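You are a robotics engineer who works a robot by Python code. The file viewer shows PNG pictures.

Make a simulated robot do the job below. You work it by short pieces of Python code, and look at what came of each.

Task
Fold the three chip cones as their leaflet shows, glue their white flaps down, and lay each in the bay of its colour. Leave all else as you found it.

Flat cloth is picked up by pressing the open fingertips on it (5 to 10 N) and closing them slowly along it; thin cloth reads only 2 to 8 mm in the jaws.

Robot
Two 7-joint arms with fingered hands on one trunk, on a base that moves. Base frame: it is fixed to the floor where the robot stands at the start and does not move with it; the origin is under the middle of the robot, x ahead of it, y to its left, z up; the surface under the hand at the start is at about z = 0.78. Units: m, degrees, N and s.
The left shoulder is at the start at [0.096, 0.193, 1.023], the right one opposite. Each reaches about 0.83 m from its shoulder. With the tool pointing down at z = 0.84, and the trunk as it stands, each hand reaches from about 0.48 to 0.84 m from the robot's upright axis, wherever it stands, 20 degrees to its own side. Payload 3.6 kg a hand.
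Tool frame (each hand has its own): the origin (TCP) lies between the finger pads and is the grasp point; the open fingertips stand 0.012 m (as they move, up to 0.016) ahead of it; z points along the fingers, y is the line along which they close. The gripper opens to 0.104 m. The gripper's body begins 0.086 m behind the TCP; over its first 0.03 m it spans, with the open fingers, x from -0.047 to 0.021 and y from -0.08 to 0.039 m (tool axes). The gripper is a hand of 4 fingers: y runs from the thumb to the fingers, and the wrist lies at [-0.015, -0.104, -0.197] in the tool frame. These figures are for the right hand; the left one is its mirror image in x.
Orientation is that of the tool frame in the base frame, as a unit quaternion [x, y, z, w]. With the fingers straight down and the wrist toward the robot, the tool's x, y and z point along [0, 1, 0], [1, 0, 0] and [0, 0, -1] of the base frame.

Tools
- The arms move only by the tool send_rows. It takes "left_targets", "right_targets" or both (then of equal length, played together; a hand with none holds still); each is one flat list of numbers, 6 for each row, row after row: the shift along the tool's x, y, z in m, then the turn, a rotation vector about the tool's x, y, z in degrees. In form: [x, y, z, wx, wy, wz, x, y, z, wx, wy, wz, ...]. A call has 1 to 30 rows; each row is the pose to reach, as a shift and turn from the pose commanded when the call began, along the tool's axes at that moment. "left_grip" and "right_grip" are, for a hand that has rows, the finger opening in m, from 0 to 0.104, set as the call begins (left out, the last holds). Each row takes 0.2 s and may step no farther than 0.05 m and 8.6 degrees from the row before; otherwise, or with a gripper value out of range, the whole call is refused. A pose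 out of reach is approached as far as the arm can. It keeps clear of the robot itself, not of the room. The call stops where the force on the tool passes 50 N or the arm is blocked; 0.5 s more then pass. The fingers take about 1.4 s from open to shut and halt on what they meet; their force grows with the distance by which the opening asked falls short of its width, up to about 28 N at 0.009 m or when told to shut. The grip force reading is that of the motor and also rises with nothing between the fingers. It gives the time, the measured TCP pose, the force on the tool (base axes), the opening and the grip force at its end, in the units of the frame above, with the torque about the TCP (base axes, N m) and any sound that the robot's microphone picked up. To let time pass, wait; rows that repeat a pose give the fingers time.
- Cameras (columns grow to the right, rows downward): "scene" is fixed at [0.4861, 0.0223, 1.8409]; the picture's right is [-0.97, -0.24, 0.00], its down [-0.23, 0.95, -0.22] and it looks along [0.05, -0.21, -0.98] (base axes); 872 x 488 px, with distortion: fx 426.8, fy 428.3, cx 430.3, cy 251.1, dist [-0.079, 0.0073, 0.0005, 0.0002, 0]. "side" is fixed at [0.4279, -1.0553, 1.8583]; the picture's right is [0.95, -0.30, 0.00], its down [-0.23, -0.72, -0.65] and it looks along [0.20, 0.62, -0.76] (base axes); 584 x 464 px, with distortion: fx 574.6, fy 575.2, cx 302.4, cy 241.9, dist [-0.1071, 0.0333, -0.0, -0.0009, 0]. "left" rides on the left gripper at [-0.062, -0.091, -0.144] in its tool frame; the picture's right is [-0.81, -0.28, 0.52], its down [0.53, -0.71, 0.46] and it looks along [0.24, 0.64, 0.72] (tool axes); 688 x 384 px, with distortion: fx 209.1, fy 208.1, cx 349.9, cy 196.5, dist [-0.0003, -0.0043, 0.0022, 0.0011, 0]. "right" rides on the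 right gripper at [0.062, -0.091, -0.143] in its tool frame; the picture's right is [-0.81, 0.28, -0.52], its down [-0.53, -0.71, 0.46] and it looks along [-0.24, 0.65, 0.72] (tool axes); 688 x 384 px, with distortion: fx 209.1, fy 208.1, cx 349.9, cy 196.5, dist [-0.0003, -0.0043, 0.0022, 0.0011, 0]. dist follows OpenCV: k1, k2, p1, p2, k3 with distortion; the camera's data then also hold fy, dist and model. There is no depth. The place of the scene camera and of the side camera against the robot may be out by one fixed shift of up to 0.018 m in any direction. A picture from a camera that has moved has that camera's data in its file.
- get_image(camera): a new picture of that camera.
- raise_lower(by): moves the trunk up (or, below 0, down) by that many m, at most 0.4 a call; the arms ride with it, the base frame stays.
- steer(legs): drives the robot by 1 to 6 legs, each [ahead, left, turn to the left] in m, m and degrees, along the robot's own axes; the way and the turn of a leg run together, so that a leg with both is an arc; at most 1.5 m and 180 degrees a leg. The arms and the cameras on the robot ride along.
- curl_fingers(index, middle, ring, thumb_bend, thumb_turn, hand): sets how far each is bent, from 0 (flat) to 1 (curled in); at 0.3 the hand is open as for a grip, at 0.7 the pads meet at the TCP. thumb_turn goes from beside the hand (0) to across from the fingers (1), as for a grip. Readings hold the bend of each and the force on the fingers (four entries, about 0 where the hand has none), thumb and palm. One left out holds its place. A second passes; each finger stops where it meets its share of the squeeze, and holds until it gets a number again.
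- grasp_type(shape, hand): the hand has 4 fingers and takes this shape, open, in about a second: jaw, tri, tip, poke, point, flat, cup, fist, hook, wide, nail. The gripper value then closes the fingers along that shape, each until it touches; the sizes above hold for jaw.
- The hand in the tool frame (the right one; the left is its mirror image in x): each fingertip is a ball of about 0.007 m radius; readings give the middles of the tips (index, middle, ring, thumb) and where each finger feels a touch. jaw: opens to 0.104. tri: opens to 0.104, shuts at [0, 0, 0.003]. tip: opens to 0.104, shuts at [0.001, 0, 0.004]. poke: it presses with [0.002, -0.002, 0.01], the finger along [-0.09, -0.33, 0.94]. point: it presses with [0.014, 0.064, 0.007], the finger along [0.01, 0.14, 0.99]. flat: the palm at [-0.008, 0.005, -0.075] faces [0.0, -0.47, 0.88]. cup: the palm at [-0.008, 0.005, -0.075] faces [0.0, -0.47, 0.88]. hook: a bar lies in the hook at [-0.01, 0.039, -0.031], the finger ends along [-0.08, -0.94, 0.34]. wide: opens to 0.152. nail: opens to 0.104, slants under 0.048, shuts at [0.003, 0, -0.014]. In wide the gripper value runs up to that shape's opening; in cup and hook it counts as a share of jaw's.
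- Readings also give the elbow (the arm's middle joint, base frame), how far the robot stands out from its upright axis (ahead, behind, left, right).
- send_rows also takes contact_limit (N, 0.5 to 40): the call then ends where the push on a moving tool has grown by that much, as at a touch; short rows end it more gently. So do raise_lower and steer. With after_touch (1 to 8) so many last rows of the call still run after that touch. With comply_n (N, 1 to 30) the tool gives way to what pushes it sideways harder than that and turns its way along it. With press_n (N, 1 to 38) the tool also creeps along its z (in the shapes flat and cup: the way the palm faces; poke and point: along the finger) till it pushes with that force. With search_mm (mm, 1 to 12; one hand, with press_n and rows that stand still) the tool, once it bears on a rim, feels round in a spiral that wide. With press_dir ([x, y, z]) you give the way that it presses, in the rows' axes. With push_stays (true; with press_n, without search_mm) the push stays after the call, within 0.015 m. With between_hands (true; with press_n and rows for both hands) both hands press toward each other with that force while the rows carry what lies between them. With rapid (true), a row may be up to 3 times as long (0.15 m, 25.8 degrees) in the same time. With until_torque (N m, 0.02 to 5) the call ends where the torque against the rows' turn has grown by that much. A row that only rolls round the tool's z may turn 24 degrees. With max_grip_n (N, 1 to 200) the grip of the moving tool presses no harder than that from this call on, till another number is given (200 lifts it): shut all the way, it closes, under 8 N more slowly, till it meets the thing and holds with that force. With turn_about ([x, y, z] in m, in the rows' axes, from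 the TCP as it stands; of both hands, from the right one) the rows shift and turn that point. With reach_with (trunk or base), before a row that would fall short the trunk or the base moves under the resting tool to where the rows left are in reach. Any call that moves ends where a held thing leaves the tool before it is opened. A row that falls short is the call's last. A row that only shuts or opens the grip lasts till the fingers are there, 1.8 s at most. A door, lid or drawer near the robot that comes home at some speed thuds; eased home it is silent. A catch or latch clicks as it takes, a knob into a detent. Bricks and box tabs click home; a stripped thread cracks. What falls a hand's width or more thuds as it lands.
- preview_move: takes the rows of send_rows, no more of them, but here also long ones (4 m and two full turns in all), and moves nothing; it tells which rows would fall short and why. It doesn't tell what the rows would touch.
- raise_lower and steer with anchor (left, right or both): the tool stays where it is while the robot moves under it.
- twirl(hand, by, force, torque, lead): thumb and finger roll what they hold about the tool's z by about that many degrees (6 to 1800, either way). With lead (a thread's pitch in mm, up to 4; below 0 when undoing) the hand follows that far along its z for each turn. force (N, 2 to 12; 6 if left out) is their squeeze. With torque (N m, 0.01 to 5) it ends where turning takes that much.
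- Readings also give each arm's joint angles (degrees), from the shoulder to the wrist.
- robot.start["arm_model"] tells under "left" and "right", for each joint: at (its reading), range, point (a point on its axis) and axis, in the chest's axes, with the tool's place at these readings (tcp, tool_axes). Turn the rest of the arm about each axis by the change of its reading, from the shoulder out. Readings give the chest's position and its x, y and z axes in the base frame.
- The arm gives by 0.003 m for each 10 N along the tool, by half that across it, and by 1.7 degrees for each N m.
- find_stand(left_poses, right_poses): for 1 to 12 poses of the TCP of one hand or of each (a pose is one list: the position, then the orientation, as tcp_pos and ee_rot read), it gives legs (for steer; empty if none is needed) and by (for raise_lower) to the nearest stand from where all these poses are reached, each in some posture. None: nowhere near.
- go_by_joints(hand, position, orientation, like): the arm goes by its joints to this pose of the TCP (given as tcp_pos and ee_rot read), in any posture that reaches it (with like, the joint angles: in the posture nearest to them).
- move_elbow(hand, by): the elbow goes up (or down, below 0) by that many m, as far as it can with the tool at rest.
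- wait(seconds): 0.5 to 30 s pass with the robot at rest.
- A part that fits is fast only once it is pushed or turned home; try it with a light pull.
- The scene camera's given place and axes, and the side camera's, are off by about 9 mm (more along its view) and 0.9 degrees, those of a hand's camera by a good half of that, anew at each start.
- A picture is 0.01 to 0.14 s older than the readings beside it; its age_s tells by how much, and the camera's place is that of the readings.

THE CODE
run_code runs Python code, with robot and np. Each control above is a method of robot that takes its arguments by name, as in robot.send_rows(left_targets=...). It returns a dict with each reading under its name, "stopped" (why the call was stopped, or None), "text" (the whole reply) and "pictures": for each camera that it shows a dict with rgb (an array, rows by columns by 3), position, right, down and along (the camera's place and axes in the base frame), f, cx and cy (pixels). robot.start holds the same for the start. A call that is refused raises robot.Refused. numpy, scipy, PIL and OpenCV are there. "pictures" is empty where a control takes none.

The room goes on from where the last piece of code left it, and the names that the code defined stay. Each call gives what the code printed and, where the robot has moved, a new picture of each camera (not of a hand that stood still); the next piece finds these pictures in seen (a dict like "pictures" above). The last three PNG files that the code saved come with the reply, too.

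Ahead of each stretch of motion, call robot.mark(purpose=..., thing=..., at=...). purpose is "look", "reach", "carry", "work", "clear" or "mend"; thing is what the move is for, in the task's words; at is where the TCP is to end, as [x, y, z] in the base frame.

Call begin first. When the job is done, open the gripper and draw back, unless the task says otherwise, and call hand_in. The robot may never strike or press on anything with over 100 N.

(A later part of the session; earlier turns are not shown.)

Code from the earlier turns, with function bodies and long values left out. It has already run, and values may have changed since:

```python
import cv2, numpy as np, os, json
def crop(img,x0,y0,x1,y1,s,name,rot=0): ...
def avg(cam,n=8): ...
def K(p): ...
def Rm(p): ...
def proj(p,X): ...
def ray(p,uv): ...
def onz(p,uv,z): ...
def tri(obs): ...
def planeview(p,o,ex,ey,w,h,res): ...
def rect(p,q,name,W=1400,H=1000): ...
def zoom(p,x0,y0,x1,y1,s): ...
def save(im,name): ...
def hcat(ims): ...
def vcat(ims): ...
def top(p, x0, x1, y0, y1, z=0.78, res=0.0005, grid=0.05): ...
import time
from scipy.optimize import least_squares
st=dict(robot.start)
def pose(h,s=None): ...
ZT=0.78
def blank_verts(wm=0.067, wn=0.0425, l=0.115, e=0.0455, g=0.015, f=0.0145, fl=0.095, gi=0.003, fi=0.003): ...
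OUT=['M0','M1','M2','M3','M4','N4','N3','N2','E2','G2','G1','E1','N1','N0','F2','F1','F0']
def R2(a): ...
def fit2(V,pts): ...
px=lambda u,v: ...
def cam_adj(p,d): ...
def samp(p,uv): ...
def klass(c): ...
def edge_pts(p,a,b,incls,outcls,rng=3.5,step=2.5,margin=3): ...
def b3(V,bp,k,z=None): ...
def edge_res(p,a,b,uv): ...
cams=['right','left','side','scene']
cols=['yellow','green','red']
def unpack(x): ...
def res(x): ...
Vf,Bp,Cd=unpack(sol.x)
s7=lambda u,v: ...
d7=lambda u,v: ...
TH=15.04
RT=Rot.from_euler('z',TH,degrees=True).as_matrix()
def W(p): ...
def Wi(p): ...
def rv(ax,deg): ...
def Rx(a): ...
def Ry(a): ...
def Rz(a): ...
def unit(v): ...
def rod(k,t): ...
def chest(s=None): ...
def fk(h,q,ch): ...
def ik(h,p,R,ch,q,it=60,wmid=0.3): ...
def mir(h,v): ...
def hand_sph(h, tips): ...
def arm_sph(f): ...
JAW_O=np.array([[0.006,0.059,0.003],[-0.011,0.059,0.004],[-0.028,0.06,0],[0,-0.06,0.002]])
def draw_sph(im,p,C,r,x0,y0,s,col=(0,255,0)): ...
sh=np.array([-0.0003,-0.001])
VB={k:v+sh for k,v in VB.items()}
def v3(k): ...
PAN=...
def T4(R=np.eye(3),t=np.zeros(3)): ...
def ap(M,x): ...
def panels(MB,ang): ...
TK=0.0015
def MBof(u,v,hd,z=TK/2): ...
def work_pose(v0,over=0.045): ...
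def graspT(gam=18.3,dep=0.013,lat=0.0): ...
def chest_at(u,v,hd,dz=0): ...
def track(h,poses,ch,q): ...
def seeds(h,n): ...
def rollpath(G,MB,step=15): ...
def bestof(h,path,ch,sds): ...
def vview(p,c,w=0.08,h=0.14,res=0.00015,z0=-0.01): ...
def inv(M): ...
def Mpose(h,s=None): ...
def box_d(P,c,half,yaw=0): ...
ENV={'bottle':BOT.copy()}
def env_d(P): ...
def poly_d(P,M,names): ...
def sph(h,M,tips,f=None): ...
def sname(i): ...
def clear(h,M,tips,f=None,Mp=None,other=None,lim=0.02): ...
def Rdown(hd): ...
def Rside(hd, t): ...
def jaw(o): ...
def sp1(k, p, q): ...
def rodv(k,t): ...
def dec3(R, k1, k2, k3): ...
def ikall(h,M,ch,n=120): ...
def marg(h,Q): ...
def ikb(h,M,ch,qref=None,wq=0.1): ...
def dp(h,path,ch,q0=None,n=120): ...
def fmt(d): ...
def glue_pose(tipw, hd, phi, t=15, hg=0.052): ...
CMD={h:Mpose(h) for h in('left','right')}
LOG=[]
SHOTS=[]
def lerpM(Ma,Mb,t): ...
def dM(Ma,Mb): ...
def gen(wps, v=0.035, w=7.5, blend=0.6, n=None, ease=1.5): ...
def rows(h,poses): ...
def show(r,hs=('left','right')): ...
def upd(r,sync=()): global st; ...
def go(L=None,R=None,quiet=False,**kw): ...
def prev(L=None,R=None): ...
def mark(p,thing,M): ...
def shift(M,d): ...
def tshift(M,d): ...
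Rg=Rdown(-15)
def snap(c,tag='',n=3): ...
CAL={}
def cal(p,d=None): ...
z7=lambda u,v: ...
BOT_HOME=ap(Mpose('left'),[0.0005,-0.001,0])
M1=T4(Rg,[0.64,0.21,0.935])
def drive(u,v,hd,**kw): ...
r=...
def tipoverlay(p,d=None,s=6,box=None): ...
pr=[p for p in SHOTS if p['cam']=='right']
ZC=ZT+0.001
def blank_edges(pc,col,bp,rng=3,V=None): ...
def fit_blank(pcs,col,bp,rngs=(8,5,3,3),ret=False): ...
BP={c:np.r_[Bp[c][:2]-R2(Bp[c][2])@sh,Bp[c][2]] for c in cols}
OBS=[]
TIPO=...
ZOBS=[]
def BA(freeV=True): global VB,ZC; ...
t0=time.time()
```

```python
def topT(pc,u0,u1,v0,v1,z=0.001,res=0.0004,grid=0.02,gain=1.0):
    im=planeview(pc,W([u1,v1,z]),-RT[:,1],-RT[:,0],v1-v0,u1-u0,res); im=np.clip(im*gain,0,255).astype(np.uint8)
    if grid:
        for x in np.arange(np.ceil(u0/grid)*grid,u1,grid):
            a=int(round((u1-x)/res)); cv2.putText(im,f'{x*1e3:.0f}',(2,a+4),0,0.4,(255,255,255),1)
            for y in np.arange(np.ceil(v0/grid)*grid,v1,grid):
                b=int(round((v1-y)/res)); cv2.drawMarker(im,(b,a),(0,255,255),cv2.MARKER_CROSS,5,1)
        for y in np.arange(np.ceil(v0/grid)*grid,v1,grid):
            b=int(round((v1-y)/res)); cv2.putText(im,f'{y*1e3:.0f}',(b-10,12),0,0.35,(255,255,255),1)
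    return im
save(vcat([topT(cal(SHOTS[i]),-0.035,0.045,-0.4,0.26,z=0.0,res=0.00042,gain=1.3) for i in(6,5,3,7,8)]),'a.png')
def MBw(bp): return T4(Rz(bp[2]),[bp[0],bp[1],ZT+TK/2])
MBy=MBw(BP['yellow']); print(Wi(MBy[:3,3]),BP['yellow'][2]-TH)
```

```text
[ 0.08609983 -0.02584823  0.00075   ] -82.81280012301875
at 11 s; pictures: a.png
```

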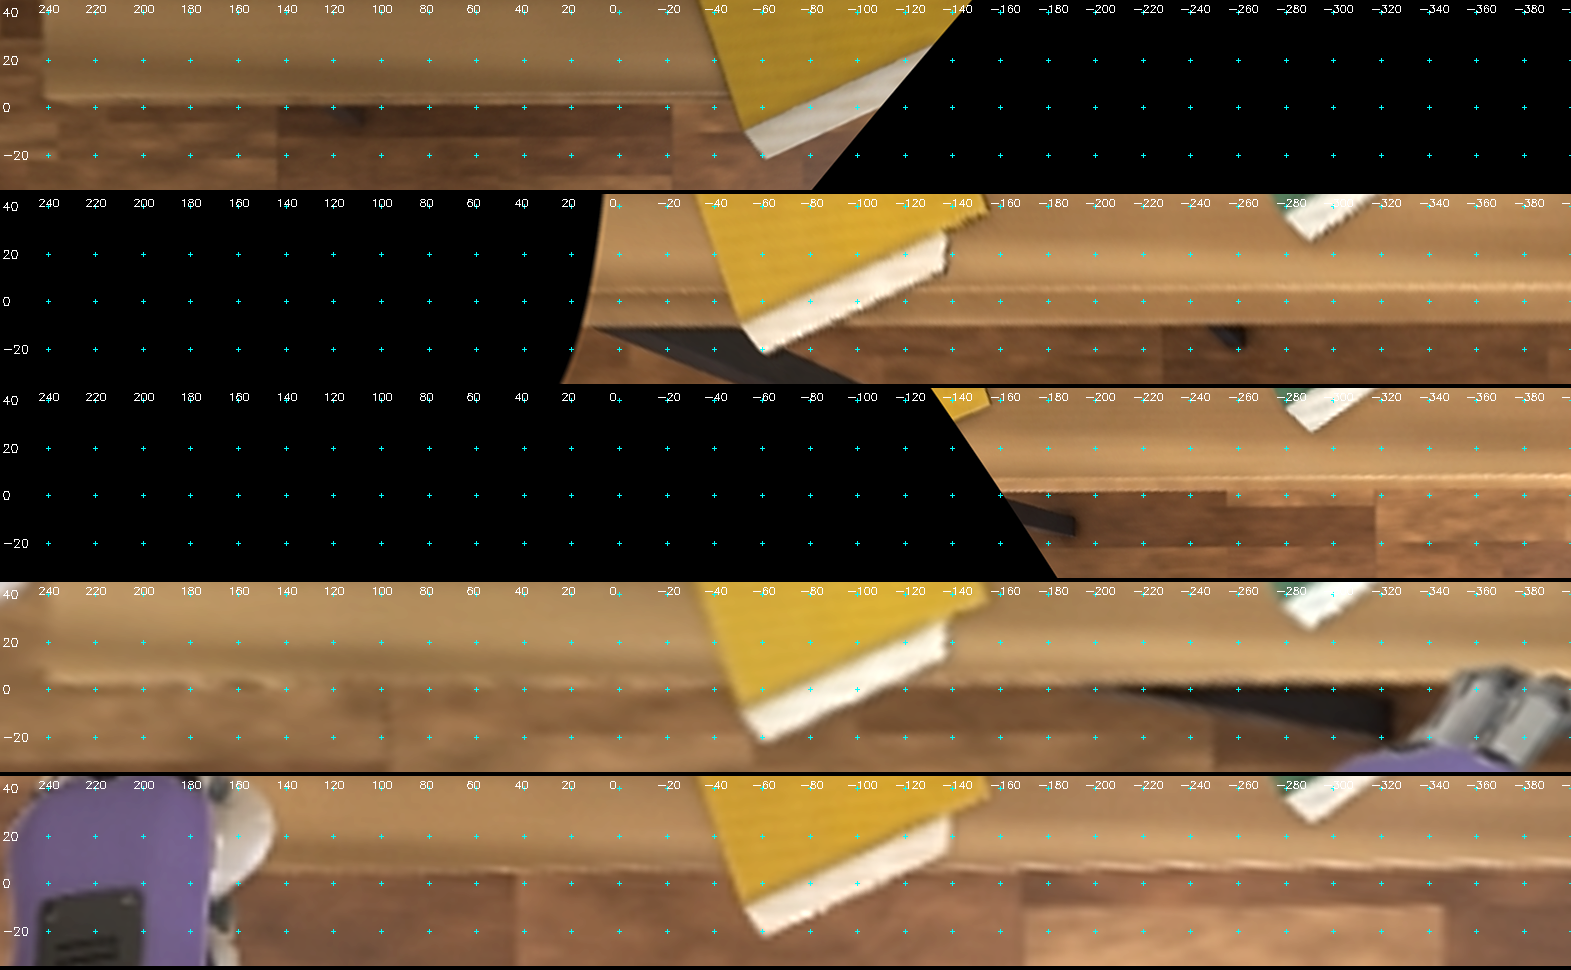

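```python
O=W([0.0045,0,0]); TH=15.2; RT=Rz(TH); TW=T4(RT,O)
V0w=0.05; MBt=work_pose(V0w,0.046)
GD=T4(np.c_[[-1,0,0],[0,1,0],[0,0,-1]],[0.078,-0.002,0.0125])@T4(Rx(-0.5))   # drag pose in the blank's frame
Md0=MBy@GD; Md1=MBt@GD
P1=gen([CMD['right'],shift(Md0,[-0.02,-0.04,0.07]),shift(Md0,[0,0,0.012])],v=0.04)
P2=gen([Md0,Md1],v=0.02,w=6)
Q,msg=dp('right',P1+P2,chest(),np.array(st['right_joint angles'])); print(msg,len(P1),len(P2)); print(Q[::4].round())
oL=sph('left',Mpose('left'),jaw(0.035),fk('left',st['left_joint angles'],chest()))
print([fmt(clear('right',M,JAW_O,fk('right',q,chest()),other=oL,lim=0.04)) for M,q in list(zip(P1+P2,Q))[::3]])
r=prev(R=P1+P2)
if 'every row is in reach' in r['text']:
    mark('reach','yellow chip cone',Md0)
    r=go(R=P1,max_grip_n=200)
    snap('right','pre drag y')
```

```text
margin 18 maxstep 28 13 17
[[ 28.  77.  39. 125.  78. -89.  26.]
 [ 92.  59. -32. 123.  60. -97.  44.]
 [109.  37. -57. 105.  48. -94.  54.]
 [106.  21. -63.  85.  38. -85.  54.]
 [104.  21. -62.  85.  44. -76.  36.]
 [105.  19. -61.  80.  58. -69.  11.]
 [107.  13. -60.  69.  73. -69. -18.]
 [110.   2. -57.  50.  83. -77. -49.]]
['', '', '', '', 'table:15(mid7)', 'table:3(mid7)', 'table:3(mid7)', 'table:3(mid7)', 'table:3(mid7)', 'table:3(mid7)']
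preview: every row is in reach
right fingertips at the last pose, as now bent (base frame): [[0.311, 0.084, 0.791], [0.327, 0.091, 0.79], [0.343, 0.097, 0.794], [0.36, -0.023, 0.791]]
t 14.4 stopped: None
 right: uvz [  90.6 -106.1   28.3] err [ 1.5 -2.4  3. ] 0.2deg F [-0.3  0.1  1. ] open 0.1036 grip 0.1 ff [0.1, 0.0, 0.0, 0.1, 0.0, 0.0] q [100, 16, -52, 85, 30, -90, 47] el [-167. -353.  119.]
  left_touch: [[-0.005, 0.0143, 0.0035], [0.0088, 0.0166, 0.0042], -, [0.0003, -0.0206, 0.0029]] | right joints allow a turn about the tool's z of: [80.0, -100.0]
at 14 s; pictures: scene, right, side
```

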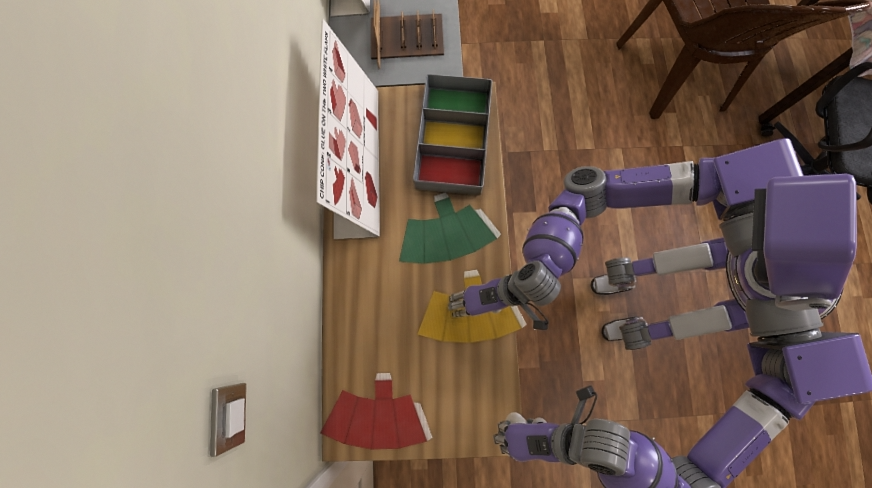

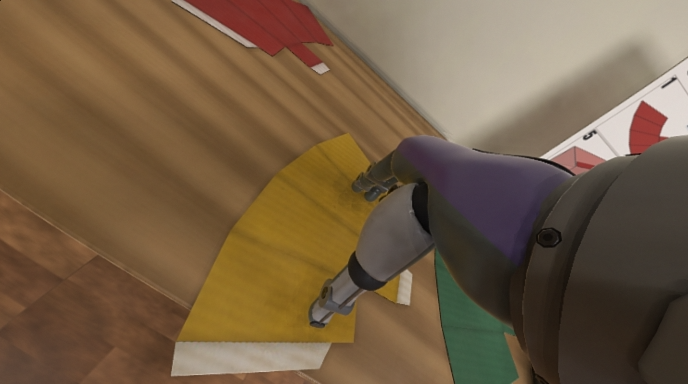

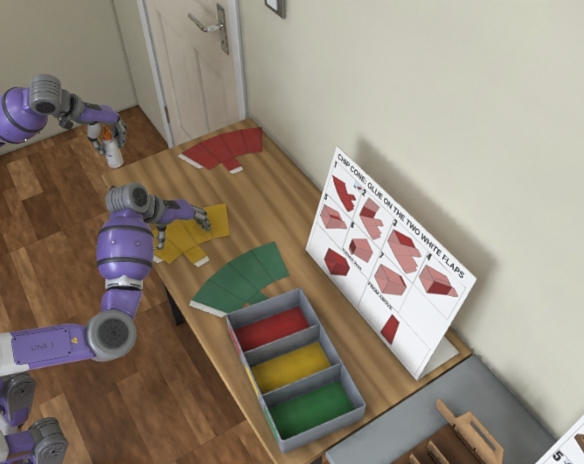

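```python
def sync(*hs):
    for h in hs or ('left','right'): CMD[h]=Mpose(h)
sync('right')
mark('reach','yellow chip cone',Md0)
Mt=shift(Md0,[0,0,0.003])
r=go(R=gen([CMD['right'],Mt],v=0.008,ease=1)+[Mt]*3,press_n=4)
print(r['right_fingertips'],r.get('right_touch'))
```

```text
t 16.0 stopped: None
 right: uvz [  89.5 -102.7   11.4] err [ 0.5  1.  -4.9] 1.1deg F [-1.7 -0.9  4.5] open 0.1035 grip 0.1 ff [0.1, 3.5, 0.1, 0.1, 1.2, 0.0] q [98, 17, -52, 86, 28, -88, 48] el [-173. -356.  110.]
  left_mean force: [0.33, -0.23, -0.53] | left_touch: [[-0.005, 0.0146, 0.0037], [0.0094, 0.016, 0.0043], -, [0.0001, -0.0206, 0.003]] | right_mean force: [-0.55, -1.51, 4.95] | right_touch: [-, [-0.0099, 0.0608, 0.0109], -, [0.0003, -0.0595, 0.0075]] | right joints allow a turn about the tool's z of: [80.0, -100.0]
[[0.0063, 0.058, 0.0033], [-0.011, 0.0586, 0.0042], [-0.0279, 0.0588, -0.0007], [0.0006, -0.0602, 0.0008]] [None, [-0.0099, 0.0608, 0.0109], None, [0.0003, -0.0595, 0.0075]]
at 16 s; pictures: scene, right, side
```

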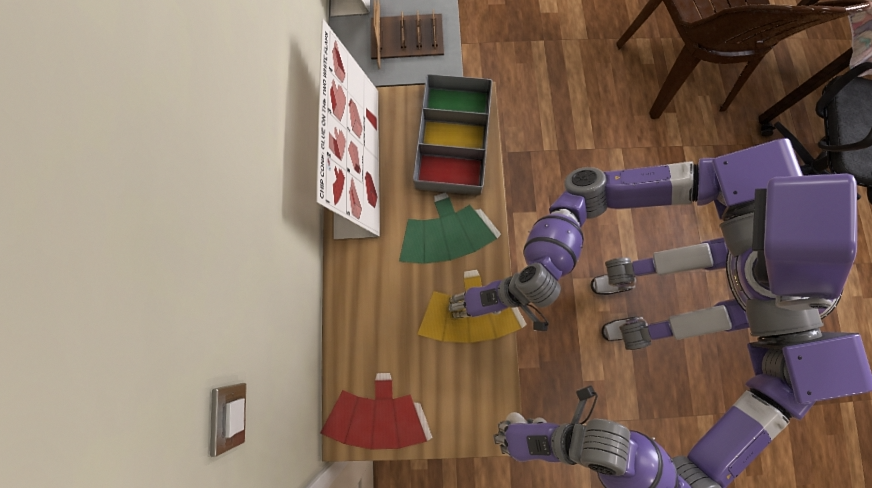

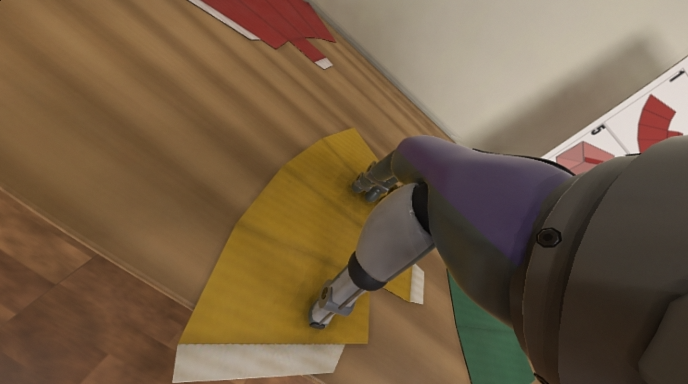

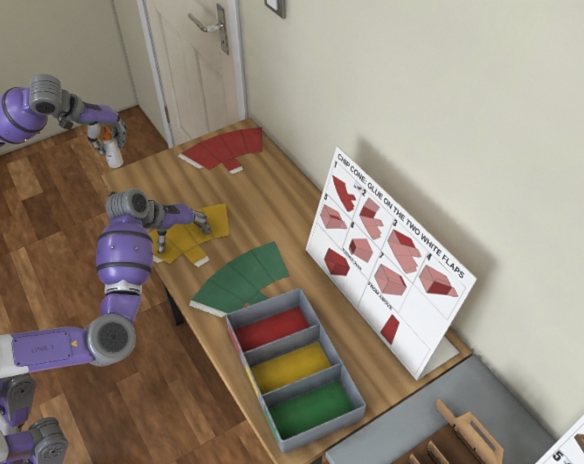

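```python
M=Mpose('right')
print([ (Wi(ap(M,t))*1e3).round(1) for t in st['right_touch'] if t is not None])
CMD['right']=T4(Mt[:3,:3],M[:3,3])
G_=inv(MBy)@CMD['right']; Md1=MBt@G_@T4(Rx(-0.6))
P2=gen([CMD['right'],Md1],v=0.015,w=5,ease=2.5); print(len(P2))
mark('work','yellow chip cone',Md1)
r=go(R=P2,press_n=4.5)
pr_=snap('right','dragged y'); ps=snap('scene','dragged y'); pl=snap('left','dragged y'); pd=snap('side','dragged y')
def bp_of(MB): return np.r_[MB[:2,3],np.degrees(np.arctan2(MB[1,0],MB[0,0]))]
for pcs in ([ps],[pr_],[pl],[pd]):
    b,E=fit_blank([cal(p) for p in pcs],'yellow',bp_of(MBt),rngs=(12,8,5,3),ret=True); print(pcs[0]['cam'],sum(len(e[3]) for e in E),(Wi([b[0],b[1],ZT])*1e3).round(1),b[2]-TH)
print('target',Wi(MBt[:3,3]),bp_of(MBt)[2]-TH)
```

```text
[array([ 151.4, -105.3,    2.2]), array([  30.7, -109.5,    2.3])]
21
t 20.7 stopped: None
 right: uvz [34.9 21.9  9.5] err [ 0.9 -2.1 -1.9] 0.5deg F [-1.  -0.8  5.3] open 0.094 grip 0.0 ff [0.0, 0.9, 0.0, 0.0, 3.7, 0.1] q [107, 0, -50, 49, 78, -80, -51] el [-158. -264.  156.]
  left_touch: [[-0.006, 0.014, 0.0039], [0.0079, 0.0165, 0.0037], -, [0.0009, -0.0215, 0.0028]] | right_touch: [-, [-0.0071, 0.062, 0.0106], -, [0.0023, -0.0633, 0.0079]] | right joints allow a turn about the tool's z of: [150.0, -10.0]
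scene 0 [-42.7  17.    0. ] 6.330774833409389
right 0 [-42.7  17.    0. ] 6.330774833409389
left 0 [-42.7  17.    0. ] 6.330774833409389
side 0 [-42.7  17.    0. ] 6.330774833409389
target [-0.04274406  0.01695615  0.00075   ] 6.330774833409389
at 28 s; pictures: scene, right, side
```

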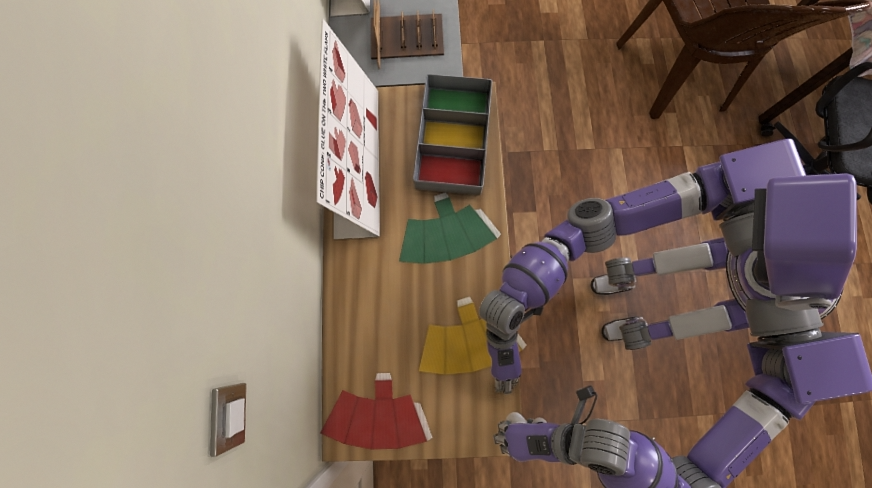

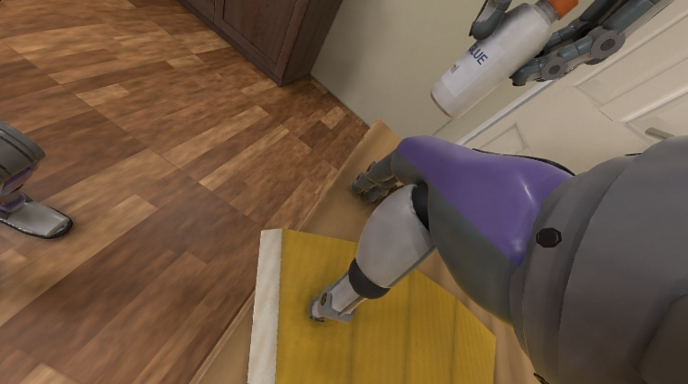

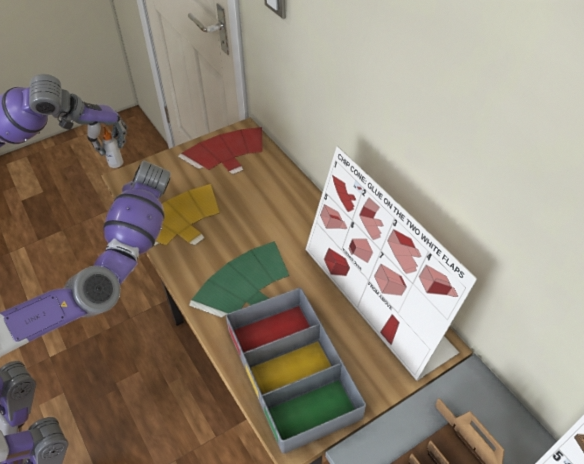

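```python
def locate(pc,col,box=(-0.1,0.48,-0.42,0.26)):
    res=0.002; u0,u1,v0,v1=box
    uu,vv=np.meshgrid(np.arange(u0,u1,res),np.arange(v0,v1,res),indexing='ij'); X=W(np.c_[uu.ravel(),vv.ravel(),np.full(uu.size,0.001)])
    k=klass(samp(pc,proj(pc,X))).reshape(uu.shape); m=(k==col).astype(np.float32)-0.7*(k=='wood'); m[(uu<0.003)&(k=='wood')]=-0.3
    m=np.pad(m.astype(np.float32),100); best=(-1e9,)
    for hd in np.arange(-110,40,2.):
        t=np.zeros((200,200),np.float32)
        for pn in 'ABCTE':
            P_=np.array([R2(hd)@VB[i] for i in PAN[pn]])/res+100; cv2.fillPoly(t,[np.round(P_[:,::-1]*16).astype(np.int32)],1,shift=4)
        s=cv2.matchTemplate(m,t,cv2.TM_CCORR); i,j=np.unravel_index(s.argmax(),s.shape)
        if s[i,j]>best[0]: best=(s[i,j],u0+i*res,v0+j*res,hd)
    return np.r_[W([best[1],best[2],0])[:2],best[3]+TH]
def bpT(b): return np.r_[Wi([b[0],b[1],ZT])[:2]*1e3,b[2]-TH].round(1)
b0=locate(cal(ps),'yellow'); print(bpT(b0))
for pcs in ([ps],[pr_],[pl],[pd],[ps,pr_,pl,pd]):
    b,E=fit_blank([cal(p) for p in pcs],'yellow',b0,ret=True); print(pcs[0]['cam'],sum(len(e[3]) for e in E),bpT(b))
MBy=MBw(b); print('thumb on blank',ap(inv(MBy)@Mpose('right'),st['right_touch'][3]))
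print([ (Wi(ap(Mpose('right'),t))*1e3).round(1) for t in st['right_touch'] if t is not None])
save(np.clip(zoom(pr_,410,0,688,150,5)*1.3,0,255).astype(np.uint8),'a.png'); save(pl['rgb'],'b.png')
```

```text
[ 76.  34. -72.]
scene 65 [ 79.7  38.1 -74.7]
right 157 [ 78.8  37.7 -74.9]
left 121 [ 78.   38.6 -75. ]
side 52 [ 79.4  38.7 -74.6]
scene 396 [ 78.6  38.  -74.8]
thumb on blank [ 0.06616768 -0.05853631  0.00009919]
[array([35.4, 84.5, -0.4]), array([ 39.4, -41.1,   0.8])]
at 28 s; pictures: a.png, b.png
```

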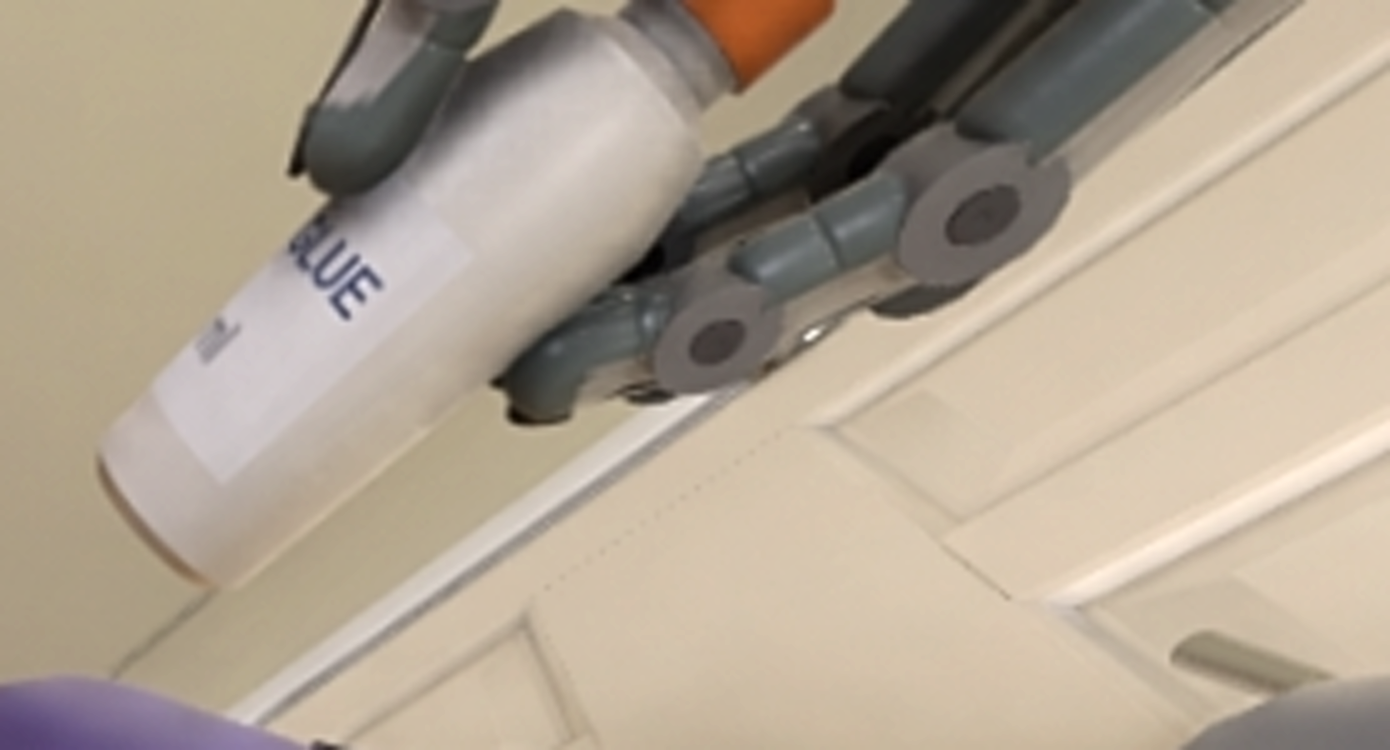

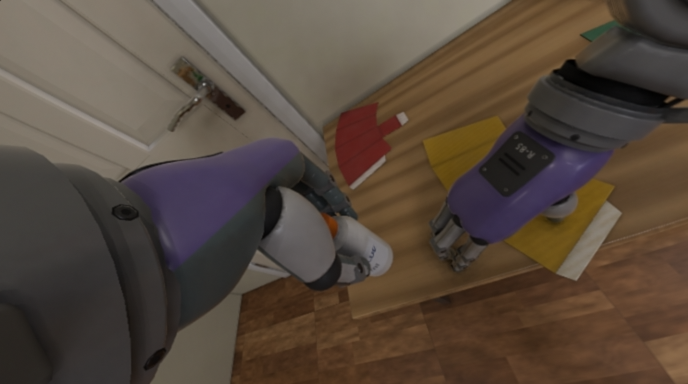

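```python
for r_ in LOG[-2:]:
    M=Mpose('right',r_); print('tilt',np.degrees(np.arcsin(M[2,:2])).round(2),(Wi(ap(M,r_['right_fingertips']))[:,2]*1e3).round(1))
def dragG(mid=(0.110,0.055),th=(0.107,-0.061),tilt=0.0,z=0.0115):
    mid=np.array(mid);th=np.array(th); d=mid-th; a=np.degrees(np.arctan2(d[1],d[0]))-90+5.3
    R=Rz(a)@np.c_[[-1,0,0],[0,1,0],[0,0,-1]]; c=np.r_[(mid+th)/2,z]-R@[-0.0055,0,0]
    return T4(R@Rx(tilt),c)
GD=dragG(tilt=-0.2); Md0=MBy@GD; Md1=MBt@GD
sync('right'); Mt=shift(Md0,[0,0,0.004])
P1=gen([CMD['right'],shift(lerpM(CMD['right'],Md0,0.04),[0,0,0.014]),shift(lerpM(CMD['right'],Md0,0.96),[0,0,0.014]),Mt],v=0.012,w=8)
r=prev(R=P1+gen([Md0,Md1]))
if 'every row is in reach' in r['text']:
    mark('mend','yellow chip cone',Md0)
    r=go(R=P1,right_grip=0.104)
    sync('right'); r=go(R=[Mt]*4,press_n=6)
    M=Mpose('right'); print('tilt',np.degrees(np.arcsin(M[2,:2])).round(2),(Wi(ap(M,st['right_fingertips']))[:,2]*1e3).round(1),ap(inv(MBy)@M,st['right_fingertips']).round(4))
```

```text
tilt [0.1  1.59] [ 9.7  8.8 13.7  8.9]
tilt [-0.13  0.68] [ 6.9  7.3 11.   8.2]
preview: every row is in reach
right fingertips at the last pose, as now bent (base frame): [[0.329, 0.092, 0.789], [0.344, 0.1, 0.788], [0.359, 0.107, 0.792], [0.383, -0.01, 0.79]]
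t 32.9 stopped: None
 right: uvz [103.9 -61.6  14.3] err [ 1.7  0.7 -2. ] 0.8deg F [ 0.2  0.1 -0.5] open 0.0993 grip 0.1 ff [0.0, 0.0, 0.0, 0.0, 0.0, 0.1] q [101, 12, -53, 76, 34, -80, 35] el [-164. -326.  124.]
  left_touch: [[-0.0045, 0.0148, 0.0039], [0.0087, 0.0155, 0.0035], -, [0.0001, -0.0212, 0.0026]] | right joints allow a turn about the tool's z of: [80.0, -70.0]
t 33.9 stopped: None
 right: uvz [101.7 -61.4  11.7] err [-0.6  0.9 -4.6] 0.5deg F [-0.1 -1.   3.7] open 0.0988 grip 0.0 ff [0.0, 4.3, 0.0, 0.0, 0.1, 0.1] q [101, 12, -54, 76, 33, -80, 36] el [-165. -328.  123.]
  left_mean force: [-0.04, -0.33, -0.47] | left_touch: [[-0.0048, 0.0152, 0.0042], [0.0088, 0.0163, 0.0048], -, [-0.0002, -0.0207, 0.0035]] | right_mean force: [-0.1, -0.34, 2.54] | right_touch: [-, [-0.0081, 0.0621, 0.0111], -, -] | right joints allow a turn about the tool's z of: [80.0, -70.0]
tilt [-0.19  0.62] [ 9.   8.6 13.1 10. ] [[ 0.0921  0.0538  0.0083]
 [ 0.1093  0.0554  0.0078]
 [ 0.1262  0.0567  0.0124]
 [ 0.1058 -0.0627  0.0092]]
at 34 s; pictures: scene, right, side
```

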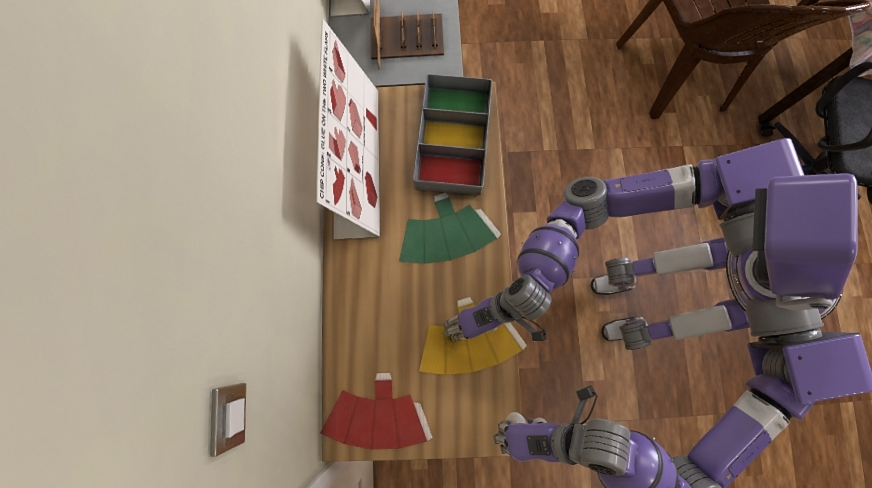

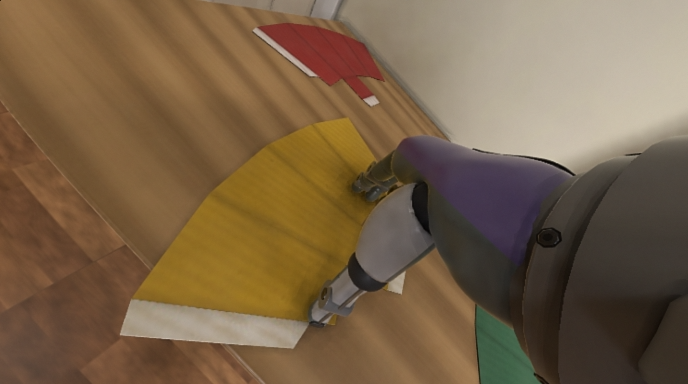

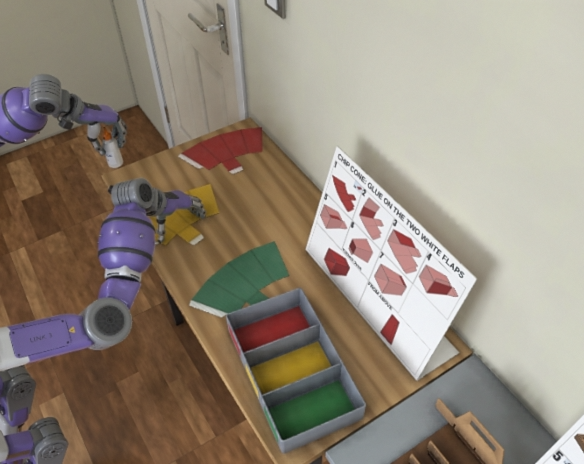

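```python
mark('mend','yellow chip cone',shift(Mpose('right'),[0.015,0,-0.017]))
r=upd(robot.grasp_type(shape='wide',hand='right')); show(r,['right']); print(r['right_fingertips'],r['right_bend'])
sync('right')
M=Mpose('right'); print(ap(inv(MBy)@M,st['right_fingertips']).round(4))
```

```text
t 34.8 stopped: None
 right: uvz [100.9 -62.3   8.6] err [-0.8 -0.9 -3.1] 0.5deg F [-0.4  0.5  0.2] open 0.1496 grip 0.1 ff [0.0, 0.0, 0.0, 0.0, 0.1, 0.0] q [101, 12, -54, 76, 33, -80, 36] el [-164. -323.  121.]
  left_touch: [[-0.0051, 0.0158, 0.0039], [0.009, 0.0162, 0.0044], -, [0.0, -0.0219, 0.003]]
[[0.0065, 0.0813, -0.0137], [-0.0105, 0.0813, -0.0109], [-0.0278, 0.08, -0.0133], [-0.0011, -0.0835, -0.0147]] [0.14, 0.17, 0.16, 0.0, 1.0]
[[ 0.091   0.076   0.0217]
 [ 0.1079  0.0771  0.0189]
 [ 0.1253  0.0769  0.0214]
 [ 0.1091 -0.088   0.0224]]
at 35 s; pictures: scene, right, side
```

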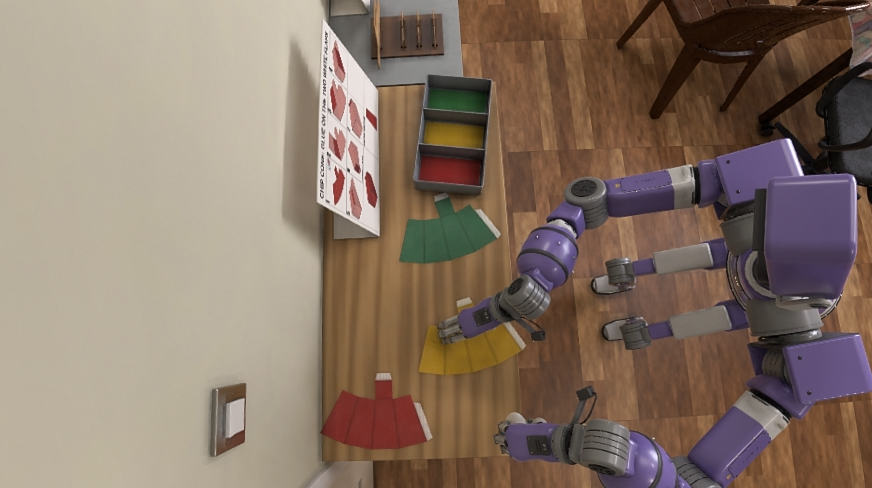

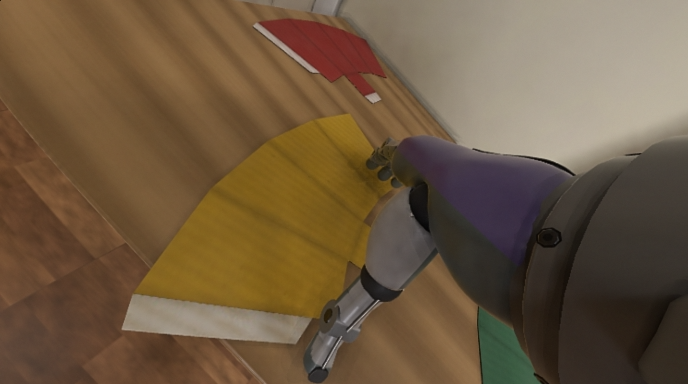

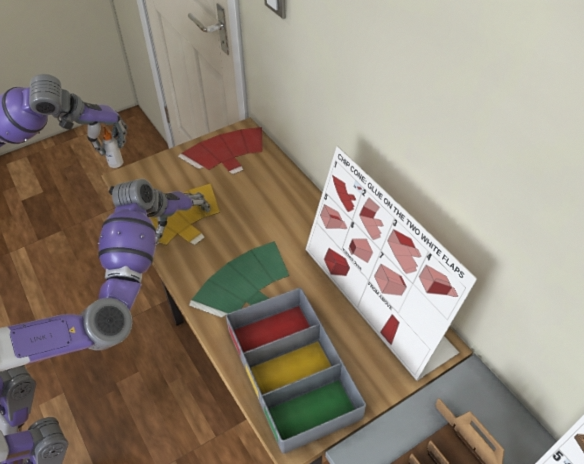

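```python
WIDE=np.array([[0.0065,0.0813,-0.0137],[-0.0105,0.0813,-0.0109],[-0.0278,0.08,-0.0133],[-0.0011,-0.0835,-0.0147]])
def dragG(mid=(0.119,0.101),th=(0.103,-0.063),roll=5,z=0.0075,dz=0.0,tips=WIDE,h='right'):
    tp=mir(h,tips); a=np.r_[mid,z]; b=np.r_[th,z+dz]
    y1=unit(tp[1]-tp[3]); x1=unit(np.cross(y1,[0,0,1])); y2=unit(a-b); x2=unit(np.cross(y2,[0,0,-1]))
    R=rv(y2,roll)@np.c_[x2,y2,np.cross(x2,y2)]@np.c_[x1,y1,np.cross(x1,y1)].T
    return T4(R,(a+b)/2-R@(tp[1]+tp[3])/2)
for ro in(5,-5): print(ro,ap(dragG(roll=ro),WIDE).round(4))
ro=5 if ap(dragG(roll=5),WIDE)[2,2]>ap(dragG(roll=-5),WIDE)[2,2] else -5
GD=dragG(roll=ro); Md0=MBy@GD; Md1=MBt@GD; Mt=shift(Md0,[0,0,0.002])
mark('mend','yellow chip cone',Md0)
r=go(R=gen([CMD['right'],shift(Md0,[0,0,0.009]),Mt],v=0.012,w=5,ease=1))
sync('right'); r=go(R=[Mt]*5,press_n=5)
M=Mpose('right'); print(ap(inv(MBy)@M,st['right_fingertips']).round(4),st['right_fingertips'])
```

```text
5 [[ 0.1023  0.1018  0.0117]
 [ 0.119   0.1012  0.0075]
 [ 0.1364  0.0991  0.0084]
 [ 0.103  -0.0632  0.0075]]
-5 [[ 0.1018  0.1018  0.0088]
 [ 0.119   0.1012  0.0075]
 [ 0.136   0.0991  0.0114]
 [ 0.103  -0.0632  0.0075]]
t 36.0 stopped: None
 right: uvz [125.9 -60.6  -3. ] err [-0.4 -1.3 -0. ] 0.1deg F [0.4 0.8 0.1] open 0.151 grip 0.0 ff [0.1, 0.0, 0.0, 0.0, 0.1, 0.0] q [103, 6, -56, 66, 27, -79, 39] el [-164. -300.  134.]
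  left_touch: [[-0.0049, 0.0146, 0.0043], [0.009, 0.0165, 0.0042], -, [-0.0003, -0.0206, 0.0039]] | right joints allow a turn about the tool's z of: [50.0, -70.0]
t 37.3 stopped: None
 right: uvz [125.7 -57.1  -7.3] err [-0.5  2.2 -4.3] 0.2deg F [0.9 0.2 5.1] open 0.1509 grip 0.1 ff [0.4, 1.1, 0.0, 0.1, 4.4, 0.0] q [103, 6, -56, 65, 27, -78, 39] el [-163. -297.  133.]
  left_mean force: [0.2, 0.19, -0.57] | left_touch: [[-0.005, 0.0151, 0.0036], [0.0091, 0.0156, 0.0038], -, [-0.0008, -0.0206, 0.0032]] | right_mean force: [0.31, 0.14, 3.44] | right_touch: [[0.0059, 0.0829, -0.0078], [-0.0063, 0.087, -0.0061], -, [0.0012, -0.0841, -0.0101]] | right joints allow a turn about the tool's z of: [50.0, -60.0]
[[ 0.1005  0.1034  0.0066]
 [ 0.1178  0.103   0.0067]
 [ 0.134   0.1024  0.0131]
 [ 0.0995 -0.0628  0.0067]] [[0.0057, 0.0828, -0.014], [-0.0115, 0.0831, -0.0126], [-0.0282, 0.0832, -0.0175], [0.0, -0.0833, -0.016]]
at 37 s; pictures: scene, right, side
```

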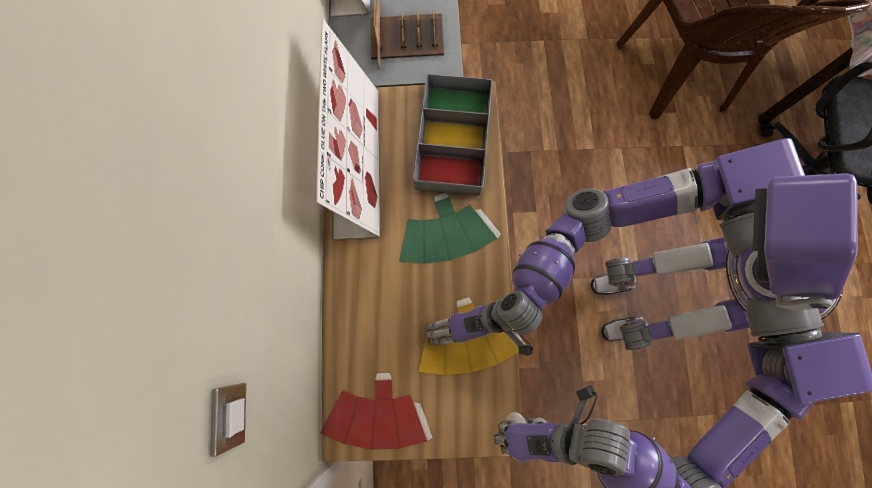

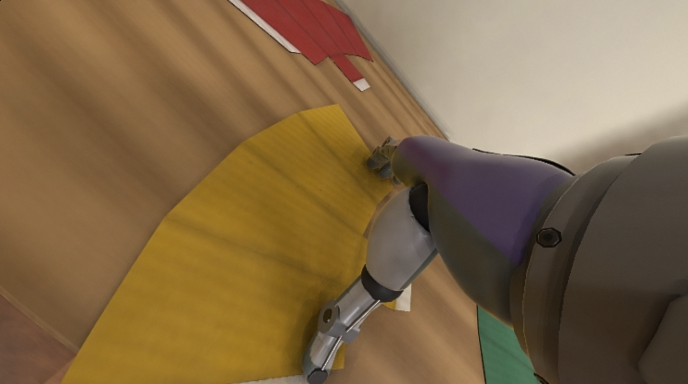

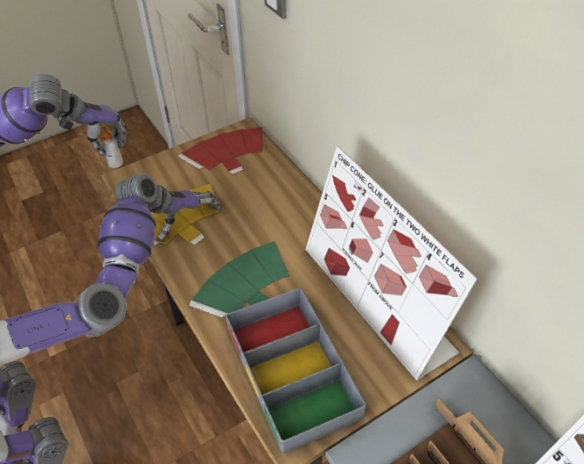

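```python
mark('mend','yellow chip cone',MBt@GD)
r=upd(robot.curl_fingers(middle=0.05,ring=0.05,hand='right')); show(r,['right']); print(r['right_fingertips'])
M=Mpose('right'); CMD['right']=T4(Mt[:3,:3],M[:3,3])
G_=inv(MBy)@CMD['right']@T4(Rx(0.9))
def blankpath(Ma,Mb,piv,ts):
    # pivot point of the blank goes straight while the blank turns
    out=[]
    for t in ts:
        R=lerpM(Ma,Mb,t)[:3,:3]; p=ap(Ma,piv)*(1-t)+ap(Mb,piv)*t; out.append(T4(R,p-R@piv))
    return out
piv=np.array([0.1,-0.03,0])
P2=[MBy@G_]*2+gen([m@G_ for m in blankpath(MBy,MBt,piv,np.linspace(0,0.33,4))],v=0.012,w=4.5,ease=1.5)
r=go(R=P2,press_n=5); print(r['right_fingertips'])
pr_=snap('right','drag y2',1); ps=snap('scene','drag y2',1)
b,E=fit_blank([cal(pr_),cal(ps)],'yellow',locate(cal(ps),'yellow'),ret=True); print(bpT(b),'wanted',bpT(bp_of(blankpath(MBy,MBt,piv,[0.33])[0])))
print(ap(inv(MBw(b))@Mpose('right'),st['right_fingertips']).round(4))
```

```text
t 38.2 stopped: None
 right: uvz [125.3 -56.5  -7.1] err [-0.4  0.6  0.2] 0.0deg F [-2.   0.6  4.9] open 0.1522 grip 2.6 ff [0.1, 1.4, 0.0, 0.1, 4.2, 0.0] q [103, 6, -56, 65, 27, -79, 39] el [-163. -297.  133.]
  left_mean force: [-0.15, -0.04, -0.61] | left_touch: [[-0.0045, 0.0156, 0.0045], [0.0092, 0.016, 0.0038], -, [0.0006, -0.0215, 0.0024]] | right_mean force: [-0.6, 0.06, 5.54] | right_touch: [-, [-0.0097, 0.0912, -0.0064], -, [-0.0007, -0.0839, -0.009]]
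[[0.0057, 0.0828, -0.014], [-0.0111, 0.0893, -0.0123], [-0.0315, 0.0867, -0.0139], [-0.0006, -0.0845, -0.0147]]
t 40.6 stopped: None
 right: uvz [111.9 -17.8  -7.8] err [ 1.5 -3.9 -0.7] 0.4deg F [ 0.5 -0.5  5.2] open 0.1531 grip 3.4 ff [2.4, 0.1, 0.1, 0.0, 3.5, 0.0] q [104, 5, -55, 62, 41, -69, 11] el [-166. -289.  135.]
  left_touch: [[-0.0046, 0.0153, 0.0045], [0.0086, 0.016, 0.0039], -, [0.0008, -0.0211, 0.0034]] | right_touch: [[0.0054, 0.0842, -0.0101], -, -, [-0.0011, -0.0837, -0.0091]] | right joints allow a turn about the tool's z of: [80.0, -40.0]
[[0.0036, 0.0843, -0.0147], [-0.0111, 0.1001, -0.0162], [-0.0316, 0.0925, -0.0172], [-0.0024, -0.0839, -0.0151]]
[ 64.8  49.7 -65.4] wanted [ 26.   49.4 -48. ]
[[ 0.0544  0.0948  0.0058]
 [ 0.0643  0.1139  0.0087]
 [ 0.0859  0.1118  0.0116]
 [ 0.1037 -0.0661  0.0067]]
at 41 s; pictures: scene, right, side
```

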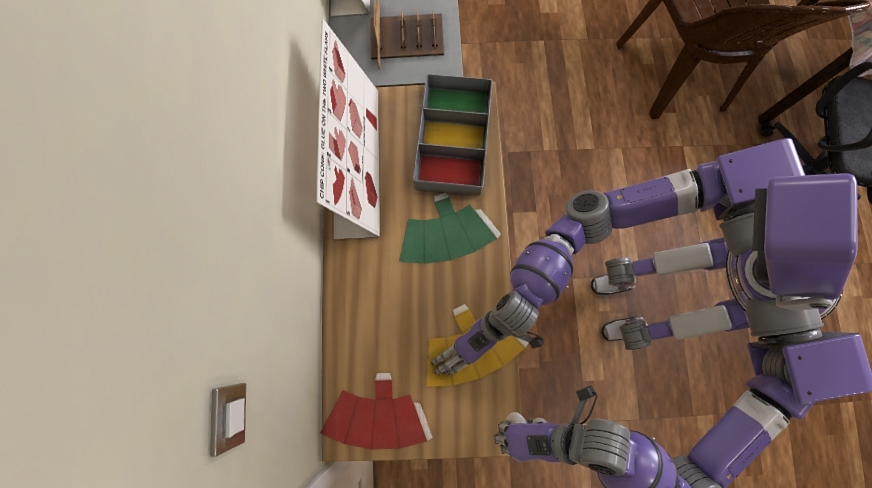

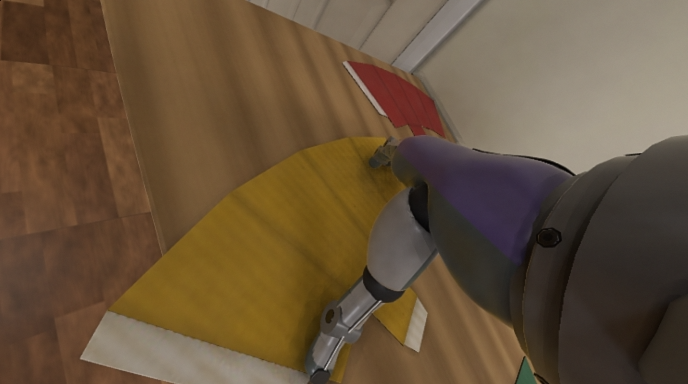

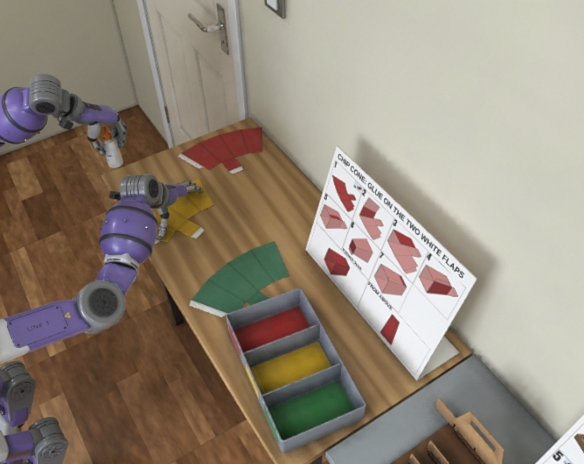

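```python
MBy=MBw(b); M=Mpose('right'); Mc=T4(P2[-1][:3,:3],M[:3,3]); CMD['right']=Mc
thw=ap(Mc,[-0.001,-0.084,-0.009])
def about(M,pt,R): return T4(R,pt-R@pt)@M
Mb=about(Mc,thw,Rz(-21)); xax=lambda M:unit([M[0,0],M[1,0],0])
up=lambda M,a,dz:shift(about(M,thw,rv(xax(M),a)),[0,0,dz])
Mt=up(Mb,1.0,0.003)
print((Wi(ap(Mt,st['right_fingertips']))*1e3).round(1),ap(inv(MBy)@Mt,st['right_fingertips']).round(4))
mark('mend','yellow chip cone',Mt)
r=go(R=gen([Mc,up(about(Mc,thw,Rz(-1)),0,0.009),up(about(Mc,thw,Rz(-20)),0.5,0.009),Mt],v=0.008,w=6,ease=1),quiet=True)
r=go(R=[Mt]*5,press_n=5); print(r['right_fingertips']); print(ap(inv(MBy)@Mpose('right'),st['right_fingertips']).round(4))
```

```text
[[205.2 -12.9   6.8]
 [224.9 -21.6   9.3]
 [224.2 -43.3  12.3]
 [ 47.8 -72.4  10.3]] [[ 0.1154  0.1016  0.006 ]
 [ 0.1314  0.1159  0.0086]
 [ 0.1509  0.1063  0.0115]
 [ 0.1039 -0.0663  0.0095]]
t 41.6 stopped: stopped in row 4 (right hand): the held thing left the tool; the commanded pose is now the measured one
 right: uvz [112.8 -19.2  -3.6] err [-14.   25.4   2.7] 18.3deg F [-0.4  0.5  0.1] open 0.1504 grip 0.0 ff [0.0, 0.0, 0.0, 0.0, 0.1, 0.1] q [103, 5, -55, 63, 39, -71, 15] el [-166. -289.  135.]
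  left_touch: [[-0.0052, 0.0148, 0.0047], [0.0091, 0.0166, 0.0039], -, [0.0004, -0.0204, 0.0035]] | right joints allow a turn about the tool's z of: [70.0, -40.0] | stopped in row 4 (right hand): the held thing left the tool; the commanded pose is now the measured one
Traceback (most recent call last):
  File "code30", line 10, in <module>
    r=go(R=[Mt]*5,press_n=5); print(r['right_fingertips']); print(ap(inv(MBy)@Mpose('right'),st['right_fingertips']).round(4))
  File "code14", line 49, in go
    r=upd(robot.send_rows(**a)); i+=m
          ~~~~~~~~~~~~~~~^^^^^
Refused: row 1 steps farther than a row can; nothing moved
at 42 s; pictures: scene, right, side
```

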